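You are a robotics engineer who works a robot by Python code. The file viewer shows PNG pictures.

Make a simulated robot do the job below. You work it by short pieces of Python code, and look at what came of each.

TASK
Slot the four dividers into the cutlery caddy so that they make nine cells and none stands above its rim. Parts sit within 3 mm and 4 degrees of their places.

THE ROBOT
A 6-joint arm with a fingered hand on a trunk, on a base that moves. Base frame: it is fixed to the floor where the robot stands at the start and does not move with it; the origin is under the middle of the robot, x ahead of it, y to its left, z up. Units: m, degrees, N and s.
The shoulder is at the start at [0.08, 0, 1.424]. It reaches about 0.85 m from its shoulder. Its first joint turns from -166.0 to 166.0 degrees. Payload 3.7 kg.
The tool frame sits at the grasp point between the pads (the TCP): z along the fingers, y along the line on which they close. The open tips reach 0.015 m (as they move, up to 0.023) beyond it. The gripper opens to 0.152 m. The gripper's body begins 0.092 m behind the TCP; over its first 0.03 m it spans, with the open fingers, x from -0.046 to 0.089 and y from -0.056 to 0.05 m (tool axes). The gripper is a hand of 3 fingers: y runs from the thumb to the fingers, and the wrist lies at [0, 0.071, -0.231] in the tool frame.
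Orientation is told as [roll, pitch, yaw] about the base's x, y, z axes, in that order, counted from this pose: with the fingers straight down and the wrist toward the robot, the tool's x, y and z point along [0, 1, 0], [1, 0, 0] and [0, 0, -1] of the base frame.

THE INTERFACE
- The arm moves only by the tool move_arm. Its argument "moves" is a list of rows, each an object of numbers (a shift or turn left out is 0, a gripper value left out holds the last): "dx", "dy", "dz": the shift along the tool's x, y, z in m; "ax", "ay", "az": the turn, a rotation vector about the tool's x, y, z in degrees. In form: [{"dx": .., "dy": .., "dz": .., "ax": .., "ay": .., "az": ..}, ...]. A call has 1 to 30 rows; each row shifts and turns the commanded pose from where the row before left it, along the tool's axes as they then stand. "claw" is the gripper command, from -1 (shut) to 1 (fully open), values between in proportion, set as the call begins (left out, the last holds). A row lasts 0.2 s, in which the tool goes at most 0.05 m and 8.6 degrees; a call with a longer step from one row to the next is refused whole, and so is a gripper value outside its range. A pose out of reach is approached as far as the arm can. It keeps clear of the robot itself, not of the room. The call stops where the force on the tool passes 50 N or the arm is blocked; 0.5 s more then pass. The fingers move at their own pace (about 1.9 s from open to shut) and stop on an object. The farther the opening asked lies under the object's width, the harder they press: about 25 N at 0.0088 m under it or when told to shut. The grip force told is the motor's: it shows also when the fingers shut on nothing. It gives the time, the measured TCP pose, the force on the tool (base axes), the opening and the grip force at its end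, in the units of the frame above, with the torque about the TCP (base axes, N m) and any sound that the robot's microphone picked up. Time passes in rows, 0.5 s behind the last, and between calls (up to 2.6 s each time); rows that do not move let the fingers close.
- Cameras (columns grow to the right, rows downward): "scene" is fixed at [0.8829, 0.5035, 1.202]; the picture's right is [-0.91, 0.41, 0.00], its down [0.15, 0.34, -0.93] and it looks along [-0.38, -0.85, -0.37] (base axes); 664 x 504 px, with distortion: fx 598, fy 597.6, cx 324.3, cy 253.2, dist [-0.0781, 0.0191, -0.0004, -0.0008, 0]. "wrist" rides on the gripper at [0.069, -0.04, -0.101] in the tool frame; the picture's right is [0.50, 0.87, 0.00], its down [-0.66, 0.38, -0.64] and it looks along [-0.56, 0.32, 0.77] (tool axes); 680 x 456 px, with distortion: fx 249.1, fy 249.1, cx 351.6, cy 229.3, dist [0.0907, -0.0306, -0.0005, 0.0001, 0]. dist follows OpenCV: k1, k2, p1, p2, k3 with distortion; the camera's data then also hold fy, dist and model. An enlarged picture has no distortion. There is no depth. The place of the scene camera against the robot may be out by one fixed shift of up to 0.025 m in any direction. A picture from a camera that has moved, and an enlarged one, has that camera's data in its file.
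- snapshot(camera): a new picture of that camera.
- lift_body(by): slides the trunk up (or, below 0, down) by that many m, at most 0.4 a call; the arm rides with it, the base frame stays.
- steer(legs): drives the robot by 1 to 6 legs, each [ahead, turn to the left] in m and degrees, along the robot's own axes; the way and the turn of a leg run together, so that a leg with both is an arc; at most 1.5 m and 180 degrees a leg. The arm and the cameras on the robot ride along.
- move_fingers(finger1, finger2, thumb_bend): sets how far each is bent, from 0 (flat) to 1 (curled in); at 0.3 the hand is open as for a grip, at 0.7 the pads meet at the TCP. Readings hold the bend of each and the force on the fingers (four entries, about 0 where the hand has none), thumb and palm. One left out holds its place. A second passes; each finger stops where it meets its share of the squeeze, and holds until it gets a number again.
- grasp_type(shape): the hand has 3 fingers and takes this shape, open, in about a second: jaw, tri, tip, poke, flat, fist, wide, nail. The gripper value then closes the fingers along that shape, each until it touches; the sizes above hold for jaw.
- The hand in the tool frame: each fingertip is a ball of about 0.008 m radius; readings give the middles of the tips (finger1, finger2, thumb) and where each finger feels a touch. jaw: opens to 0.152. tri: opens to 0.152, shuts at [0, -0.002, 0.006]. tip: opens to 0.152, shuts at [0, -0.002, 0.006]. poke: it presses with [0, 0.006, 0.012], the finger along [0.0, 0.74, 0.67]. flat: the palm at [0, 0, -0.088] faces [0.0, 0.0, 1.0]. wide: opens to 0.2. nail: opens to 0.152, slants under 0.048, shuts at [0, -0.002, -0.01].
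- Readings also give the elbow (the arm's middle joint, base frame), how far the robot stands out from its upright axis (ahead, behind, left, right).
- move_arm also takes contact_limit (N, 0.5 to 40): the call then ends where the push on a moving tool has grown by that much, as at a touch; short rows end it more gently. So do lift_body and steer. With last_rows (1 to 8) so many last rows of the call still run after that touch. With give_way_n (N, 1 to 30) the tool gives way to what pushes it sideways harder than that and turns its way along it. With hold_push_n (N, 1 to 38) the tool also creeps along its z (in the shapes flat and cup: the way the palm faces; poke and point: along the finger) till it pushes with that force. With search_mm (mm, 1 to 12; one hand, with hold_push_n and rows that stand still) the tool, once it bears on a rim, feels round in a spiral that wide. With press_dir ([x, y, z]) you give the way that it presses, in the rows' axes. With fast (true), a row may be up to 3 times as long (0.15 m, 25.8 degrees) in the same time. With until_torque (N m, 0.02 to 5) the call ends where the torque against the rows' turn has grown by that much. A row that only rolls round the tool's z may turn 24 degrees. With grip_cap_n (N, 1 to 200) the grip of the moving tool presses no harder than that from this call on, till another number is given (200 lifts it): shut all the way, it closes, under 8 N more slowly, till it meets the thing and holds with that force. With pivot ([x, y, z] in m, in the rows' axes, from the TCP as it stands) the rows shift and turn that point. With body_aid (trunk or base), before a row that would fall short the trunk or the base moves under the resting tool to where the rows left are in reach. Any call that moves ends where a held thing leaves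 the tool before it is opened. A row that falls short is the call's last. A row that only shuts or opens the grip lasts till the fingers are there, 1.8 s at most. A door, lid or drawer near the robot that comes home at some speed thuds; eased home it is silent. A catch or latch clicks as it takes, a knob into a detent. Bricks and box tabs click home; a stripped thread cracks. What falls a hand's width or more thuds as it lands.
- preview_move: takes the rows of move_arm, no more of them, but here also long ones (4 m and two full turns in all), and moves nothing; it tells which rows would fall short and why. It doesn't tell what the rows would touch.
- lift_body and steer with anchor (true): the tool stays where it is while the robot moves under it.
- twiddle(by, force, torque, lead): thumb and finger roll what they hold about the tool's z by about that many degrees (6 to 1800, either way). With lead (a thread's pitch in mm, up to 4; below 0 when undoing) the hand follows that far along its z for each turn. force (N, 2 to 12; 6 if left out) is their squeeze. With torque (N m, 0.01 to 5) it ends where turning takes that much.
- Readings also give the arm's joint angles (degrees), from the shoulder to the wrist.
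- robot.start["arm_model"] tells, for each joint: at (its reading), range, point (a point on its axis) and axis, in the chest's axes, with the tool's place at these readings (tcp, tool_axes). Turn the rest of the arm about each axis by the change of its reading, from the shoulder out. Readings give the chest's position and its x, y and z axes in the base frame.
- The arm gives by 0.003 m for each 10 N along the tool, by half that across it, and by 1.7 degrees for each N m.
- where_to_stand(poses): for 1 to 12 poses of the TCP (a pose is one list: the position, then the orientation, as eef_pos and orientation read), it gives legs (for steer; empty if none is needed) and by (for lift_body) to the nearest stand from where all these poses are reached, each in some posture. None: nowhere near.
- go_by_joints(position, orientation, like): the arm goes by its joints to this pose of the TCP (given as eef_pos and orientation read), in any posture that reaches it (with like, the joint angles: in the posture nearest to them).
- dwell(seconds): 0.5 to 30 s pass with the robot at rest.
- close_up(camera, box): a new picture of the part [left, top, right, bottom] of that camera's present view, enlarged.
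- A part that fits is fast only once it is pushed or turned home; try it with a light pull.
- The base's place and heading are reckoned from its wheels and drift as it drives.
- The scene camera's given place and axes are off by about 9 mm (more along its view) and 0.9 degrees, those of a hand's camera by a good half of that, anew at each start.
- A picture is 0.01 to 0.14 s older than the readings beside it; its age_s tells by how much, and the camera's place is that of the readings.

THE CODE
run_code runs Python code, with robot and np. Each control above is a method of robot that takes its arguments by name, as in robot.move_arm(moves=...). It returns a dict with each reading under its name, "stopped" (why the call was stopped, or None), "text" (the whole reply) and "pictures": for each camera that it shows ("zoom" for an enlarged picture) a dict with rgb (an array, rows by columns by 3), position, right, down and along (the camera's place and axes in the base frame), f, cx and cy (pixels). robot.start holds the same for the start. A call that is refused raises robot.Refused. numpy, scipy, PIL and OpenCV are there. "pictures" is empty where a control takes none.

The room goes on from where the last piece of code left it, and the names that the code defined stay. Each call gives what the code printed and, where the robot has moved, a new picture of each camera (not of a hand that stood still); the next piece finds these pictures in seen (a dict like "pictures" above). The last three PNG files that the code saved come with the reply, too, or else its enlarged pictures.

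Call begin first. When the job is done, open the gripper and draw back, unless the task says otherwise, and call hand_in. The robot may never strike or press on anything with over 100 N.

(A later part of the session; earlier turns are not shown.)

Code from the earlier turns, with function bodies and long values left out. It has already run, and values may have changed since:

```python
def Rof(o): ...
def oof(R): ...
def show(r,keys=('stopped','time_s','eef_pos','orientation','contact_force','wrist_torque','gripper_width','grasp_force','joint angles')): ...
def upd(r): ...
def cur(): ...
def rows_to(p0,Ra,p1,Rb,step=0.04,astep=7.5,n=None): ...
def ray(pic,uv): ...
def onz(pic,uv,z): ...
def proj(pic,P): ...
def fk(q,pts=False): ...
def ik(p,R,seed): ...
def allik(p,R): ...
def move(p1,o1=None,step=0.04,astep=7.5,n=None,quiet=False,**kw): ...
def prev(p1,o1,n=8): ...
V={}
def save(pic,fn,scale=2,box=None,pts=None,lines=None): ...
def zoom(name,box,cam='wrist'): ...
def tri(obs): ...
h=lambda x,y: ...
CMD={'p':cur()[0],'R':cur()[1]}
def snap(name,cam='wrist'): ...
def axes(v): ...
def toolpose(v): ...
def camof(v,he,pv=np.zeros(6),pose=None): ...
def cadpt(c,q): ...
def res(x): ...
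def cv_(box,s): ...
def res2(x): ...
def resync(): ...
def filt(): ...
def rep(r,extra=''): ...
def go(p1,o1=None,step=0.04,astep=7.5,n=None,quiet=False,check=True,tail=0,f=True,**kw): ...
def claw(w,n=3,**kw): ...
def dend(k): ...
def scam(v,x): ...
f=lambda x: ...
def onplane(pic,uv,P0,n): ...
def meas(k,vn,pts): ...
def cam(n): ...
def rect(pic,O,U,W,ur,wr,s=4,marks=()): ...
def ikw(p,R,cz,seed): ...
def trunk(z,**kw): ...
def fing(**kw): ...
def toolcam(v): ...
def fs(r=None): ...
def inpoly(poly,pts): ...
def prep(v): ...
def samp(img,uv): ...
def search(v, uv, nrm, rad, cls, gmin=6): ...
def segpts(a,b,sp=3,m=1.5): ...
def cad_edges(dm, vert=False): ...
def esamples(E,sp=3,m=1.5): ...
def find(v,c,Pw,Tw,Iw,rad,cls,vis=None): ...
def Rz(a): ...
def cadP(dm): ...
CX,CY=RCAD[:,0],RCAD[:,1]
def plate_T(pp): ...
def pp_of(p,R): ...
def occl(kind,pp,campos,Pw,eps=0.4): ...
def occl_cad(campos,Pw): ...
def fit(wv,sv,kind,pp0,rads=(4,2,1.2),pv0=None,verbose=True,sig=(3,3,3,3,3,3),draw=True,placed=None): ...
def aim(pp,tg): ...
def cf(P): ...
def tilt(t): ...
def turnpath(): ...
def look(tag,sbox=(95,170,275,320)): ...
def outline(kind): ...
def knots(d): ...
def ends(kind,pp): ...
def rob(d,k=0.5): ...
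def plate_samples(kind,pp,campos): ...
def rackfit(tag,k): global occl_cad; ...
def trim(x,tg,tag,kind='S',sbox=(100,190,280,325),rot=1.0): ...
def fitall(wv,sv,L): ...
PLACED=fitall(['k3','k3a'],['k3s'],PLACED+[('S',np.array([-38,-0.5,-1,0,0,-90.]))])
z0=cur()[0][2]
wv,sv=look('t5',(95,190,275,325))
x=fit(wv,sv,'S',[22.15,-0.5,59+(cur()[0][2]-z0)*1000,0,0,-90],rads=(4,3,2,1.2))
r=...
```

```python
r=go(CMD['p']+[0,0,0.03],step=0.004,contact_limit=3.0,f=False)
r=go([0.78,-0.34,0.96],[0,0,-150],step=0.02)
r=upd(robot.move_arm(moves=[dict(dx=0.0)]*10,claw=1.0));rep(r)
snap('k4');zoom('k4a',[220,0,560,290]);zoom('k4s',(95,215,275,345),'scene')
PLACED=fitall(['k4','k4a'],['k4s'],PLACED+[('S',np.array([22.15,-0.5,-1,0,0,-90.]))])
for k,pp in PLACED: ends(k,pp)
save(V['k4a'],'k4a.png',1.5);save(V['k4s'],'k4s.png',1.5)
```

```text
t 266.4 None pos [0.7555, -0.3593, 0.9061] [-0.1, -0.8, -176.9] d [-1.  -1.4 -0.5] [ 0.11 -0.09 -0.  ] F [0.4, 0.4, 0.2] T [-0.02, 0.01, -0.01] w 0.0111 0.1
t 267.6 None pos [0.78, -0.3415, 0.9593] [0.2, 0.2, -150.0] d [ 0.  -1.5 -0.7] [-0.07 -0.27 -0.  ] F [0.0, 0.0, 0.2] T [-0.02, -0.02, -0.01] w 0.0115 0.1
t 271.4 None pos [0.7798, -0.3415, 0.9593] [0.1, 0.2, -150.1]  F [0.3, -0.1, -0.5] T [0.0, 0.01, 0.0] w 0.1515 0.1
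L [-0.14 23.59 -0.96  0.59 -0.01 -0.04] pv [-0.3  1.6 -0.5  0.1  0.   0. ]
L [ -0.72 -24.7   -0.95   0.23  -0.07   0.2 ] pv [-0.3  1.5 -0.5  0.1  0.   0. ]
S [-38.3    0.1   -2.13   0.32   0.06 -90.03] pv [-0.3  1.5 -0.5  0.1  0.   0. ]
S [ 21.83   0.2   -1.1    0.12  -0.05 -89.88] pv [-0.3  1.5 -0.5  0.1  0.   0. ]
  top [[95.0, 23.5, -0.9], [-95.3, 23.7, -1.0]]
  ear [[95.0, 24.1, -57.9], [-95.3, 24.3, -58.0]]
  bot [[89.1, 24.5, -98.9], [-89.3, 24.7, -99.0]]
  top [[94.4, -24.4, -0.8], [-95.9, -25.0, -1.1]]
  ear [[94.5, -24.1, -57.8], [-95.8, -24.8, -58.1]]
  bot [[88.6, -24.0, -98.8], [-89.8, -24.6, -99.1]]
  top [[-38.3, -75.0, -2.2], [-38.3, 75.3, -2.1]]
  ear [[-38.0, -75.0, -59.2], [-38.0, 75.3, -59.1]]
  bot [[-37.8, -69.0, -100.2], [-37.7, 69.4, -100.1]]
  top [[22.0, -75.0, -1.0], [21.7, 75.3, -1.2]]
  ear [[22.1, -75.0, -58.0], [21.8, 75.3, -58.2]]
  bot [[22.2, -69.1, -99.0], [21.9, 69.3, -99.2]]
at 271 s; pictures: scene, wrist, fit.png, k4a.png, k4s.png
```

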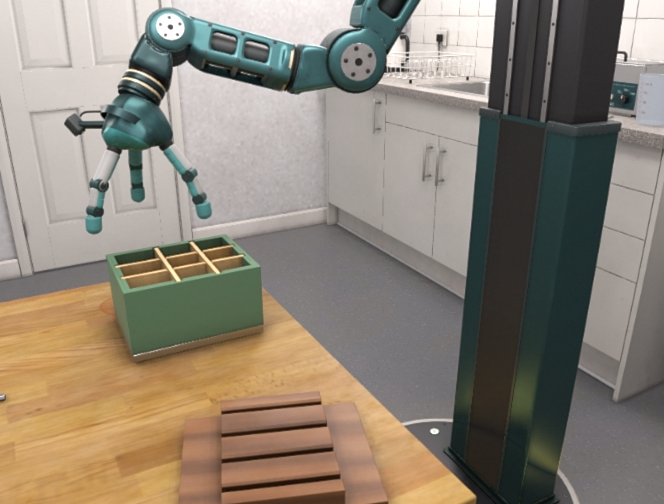

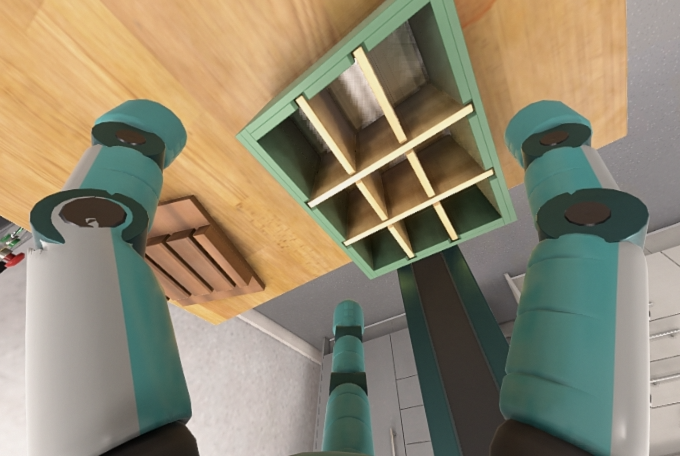

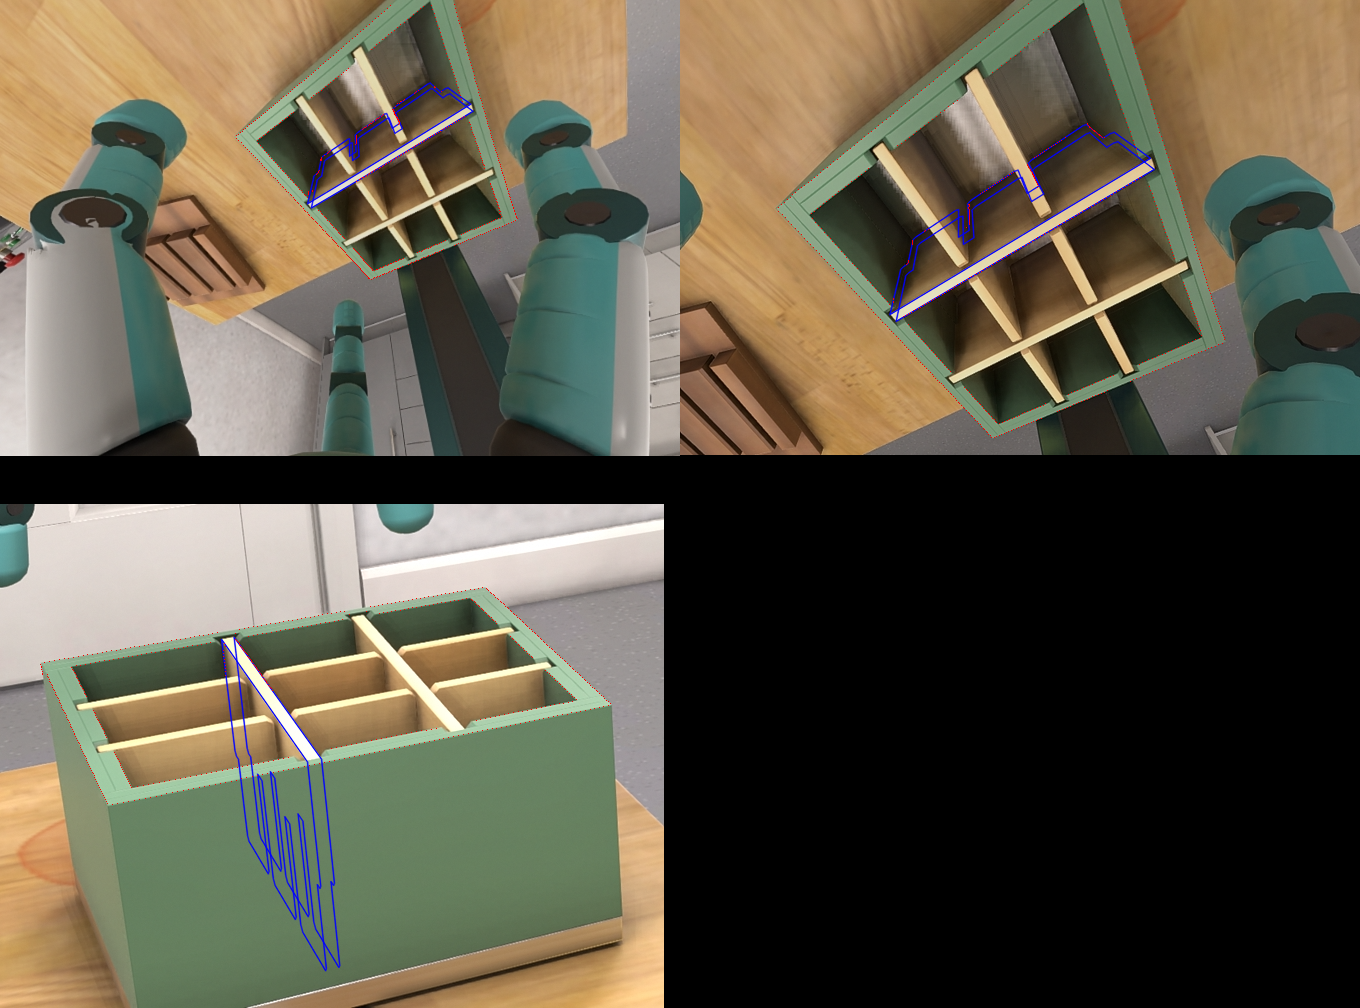

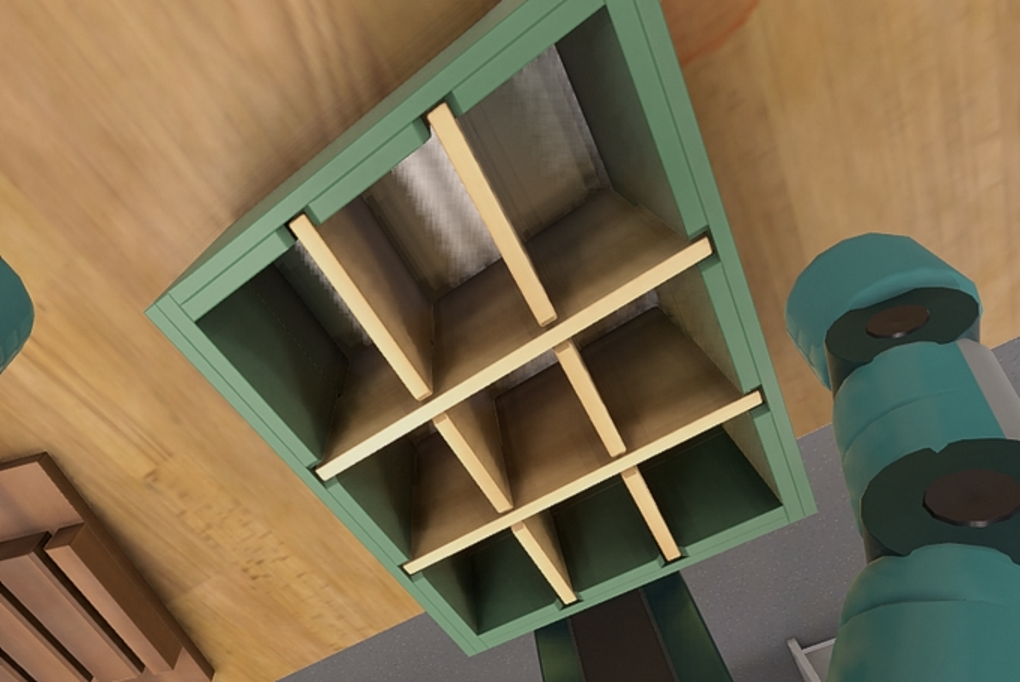

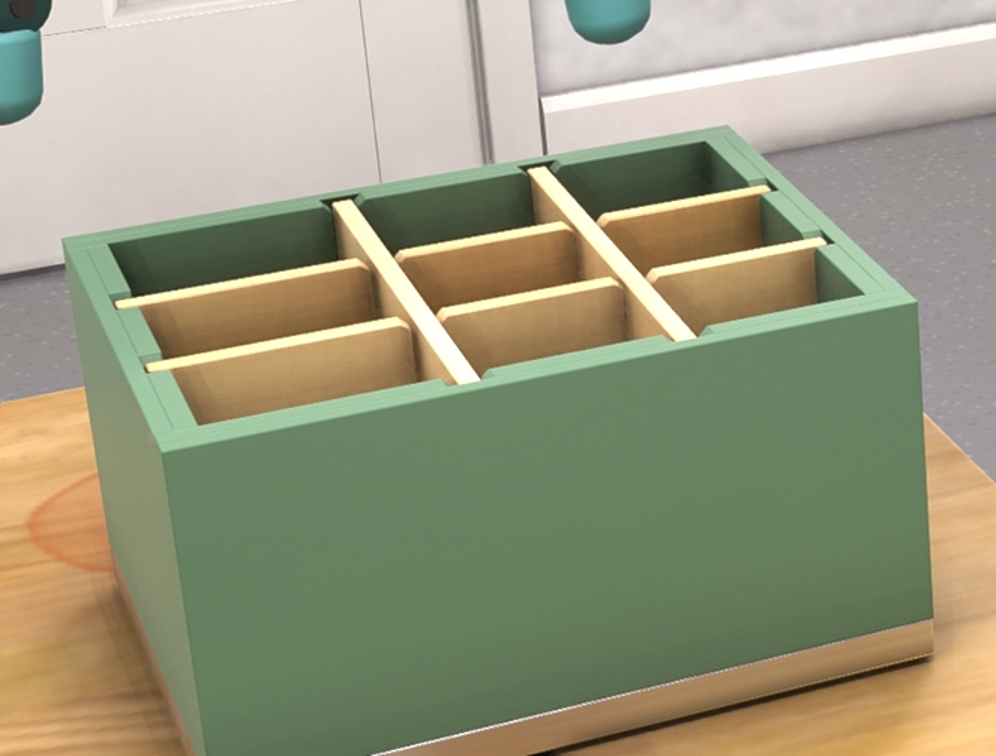

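```python
trunk(1.47)
r=go([0.66,-0.22,1.06],[0,0,-150],step=0.02)
r=upd(robot.dwell(seconds=2));rep(r)
zoom('fin',(95,215,275,365),'scene');save(V['fin'],'fin.png',1.2)
```

```text
t 272.3 None pos [0.7801, -0.3408, 0.9789] [0.1, 0.2, -150.1] [0.2125, -0.287, 1.4697] F [-0.5, 0.3, 0.4] T [-0.02, 0.01, 0.01] w 0.1515 0.1
t 274.9 None pos [0.6593, -0.2206, 1.0608] [0.0, 0.3, -150.1] d [-0.7 -0.6  0.8] [ 0.15 -0.26 -0.1 ] F [-0.6, -0.3, 0.9] T [-0.04, -0.02, -0.01] w 0.1515 0.1
t 276.9 None pos [0.6595, -0.2208, 1.0607] [0.0, 0.2, -150.1]  F [0.5, 0.4, 0.0] T [0.0, 0.02, 0.0] w 0.1515 0.1
at 277 s; pictures: scene, wrist, fin.png
```

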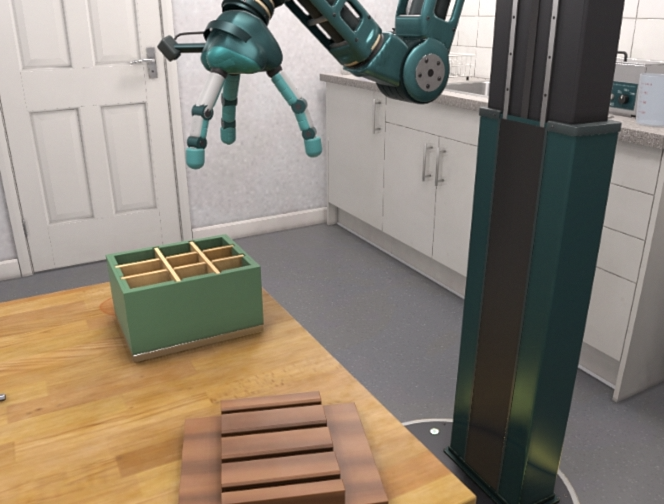

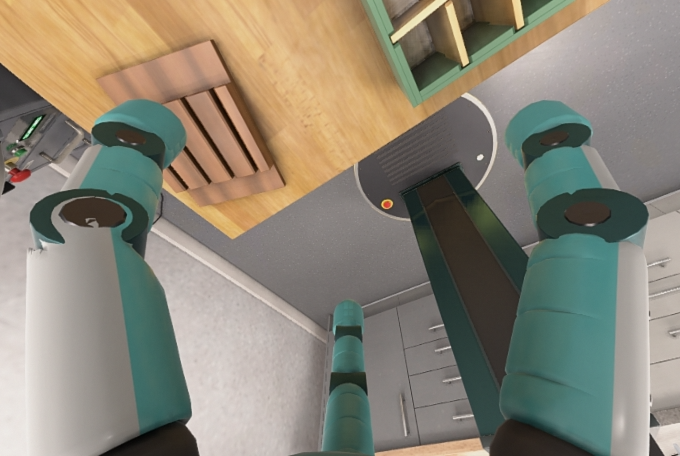

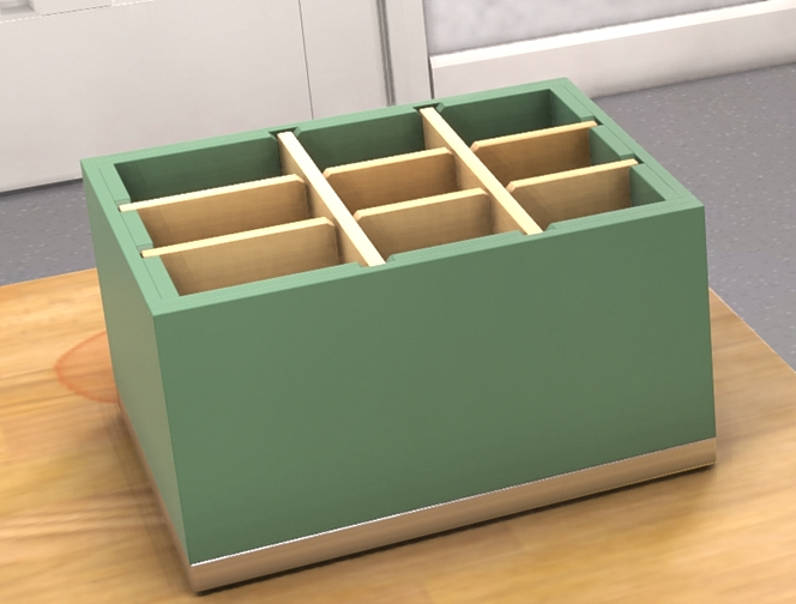

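Request:
hand_in()

```text
Handed in.
```

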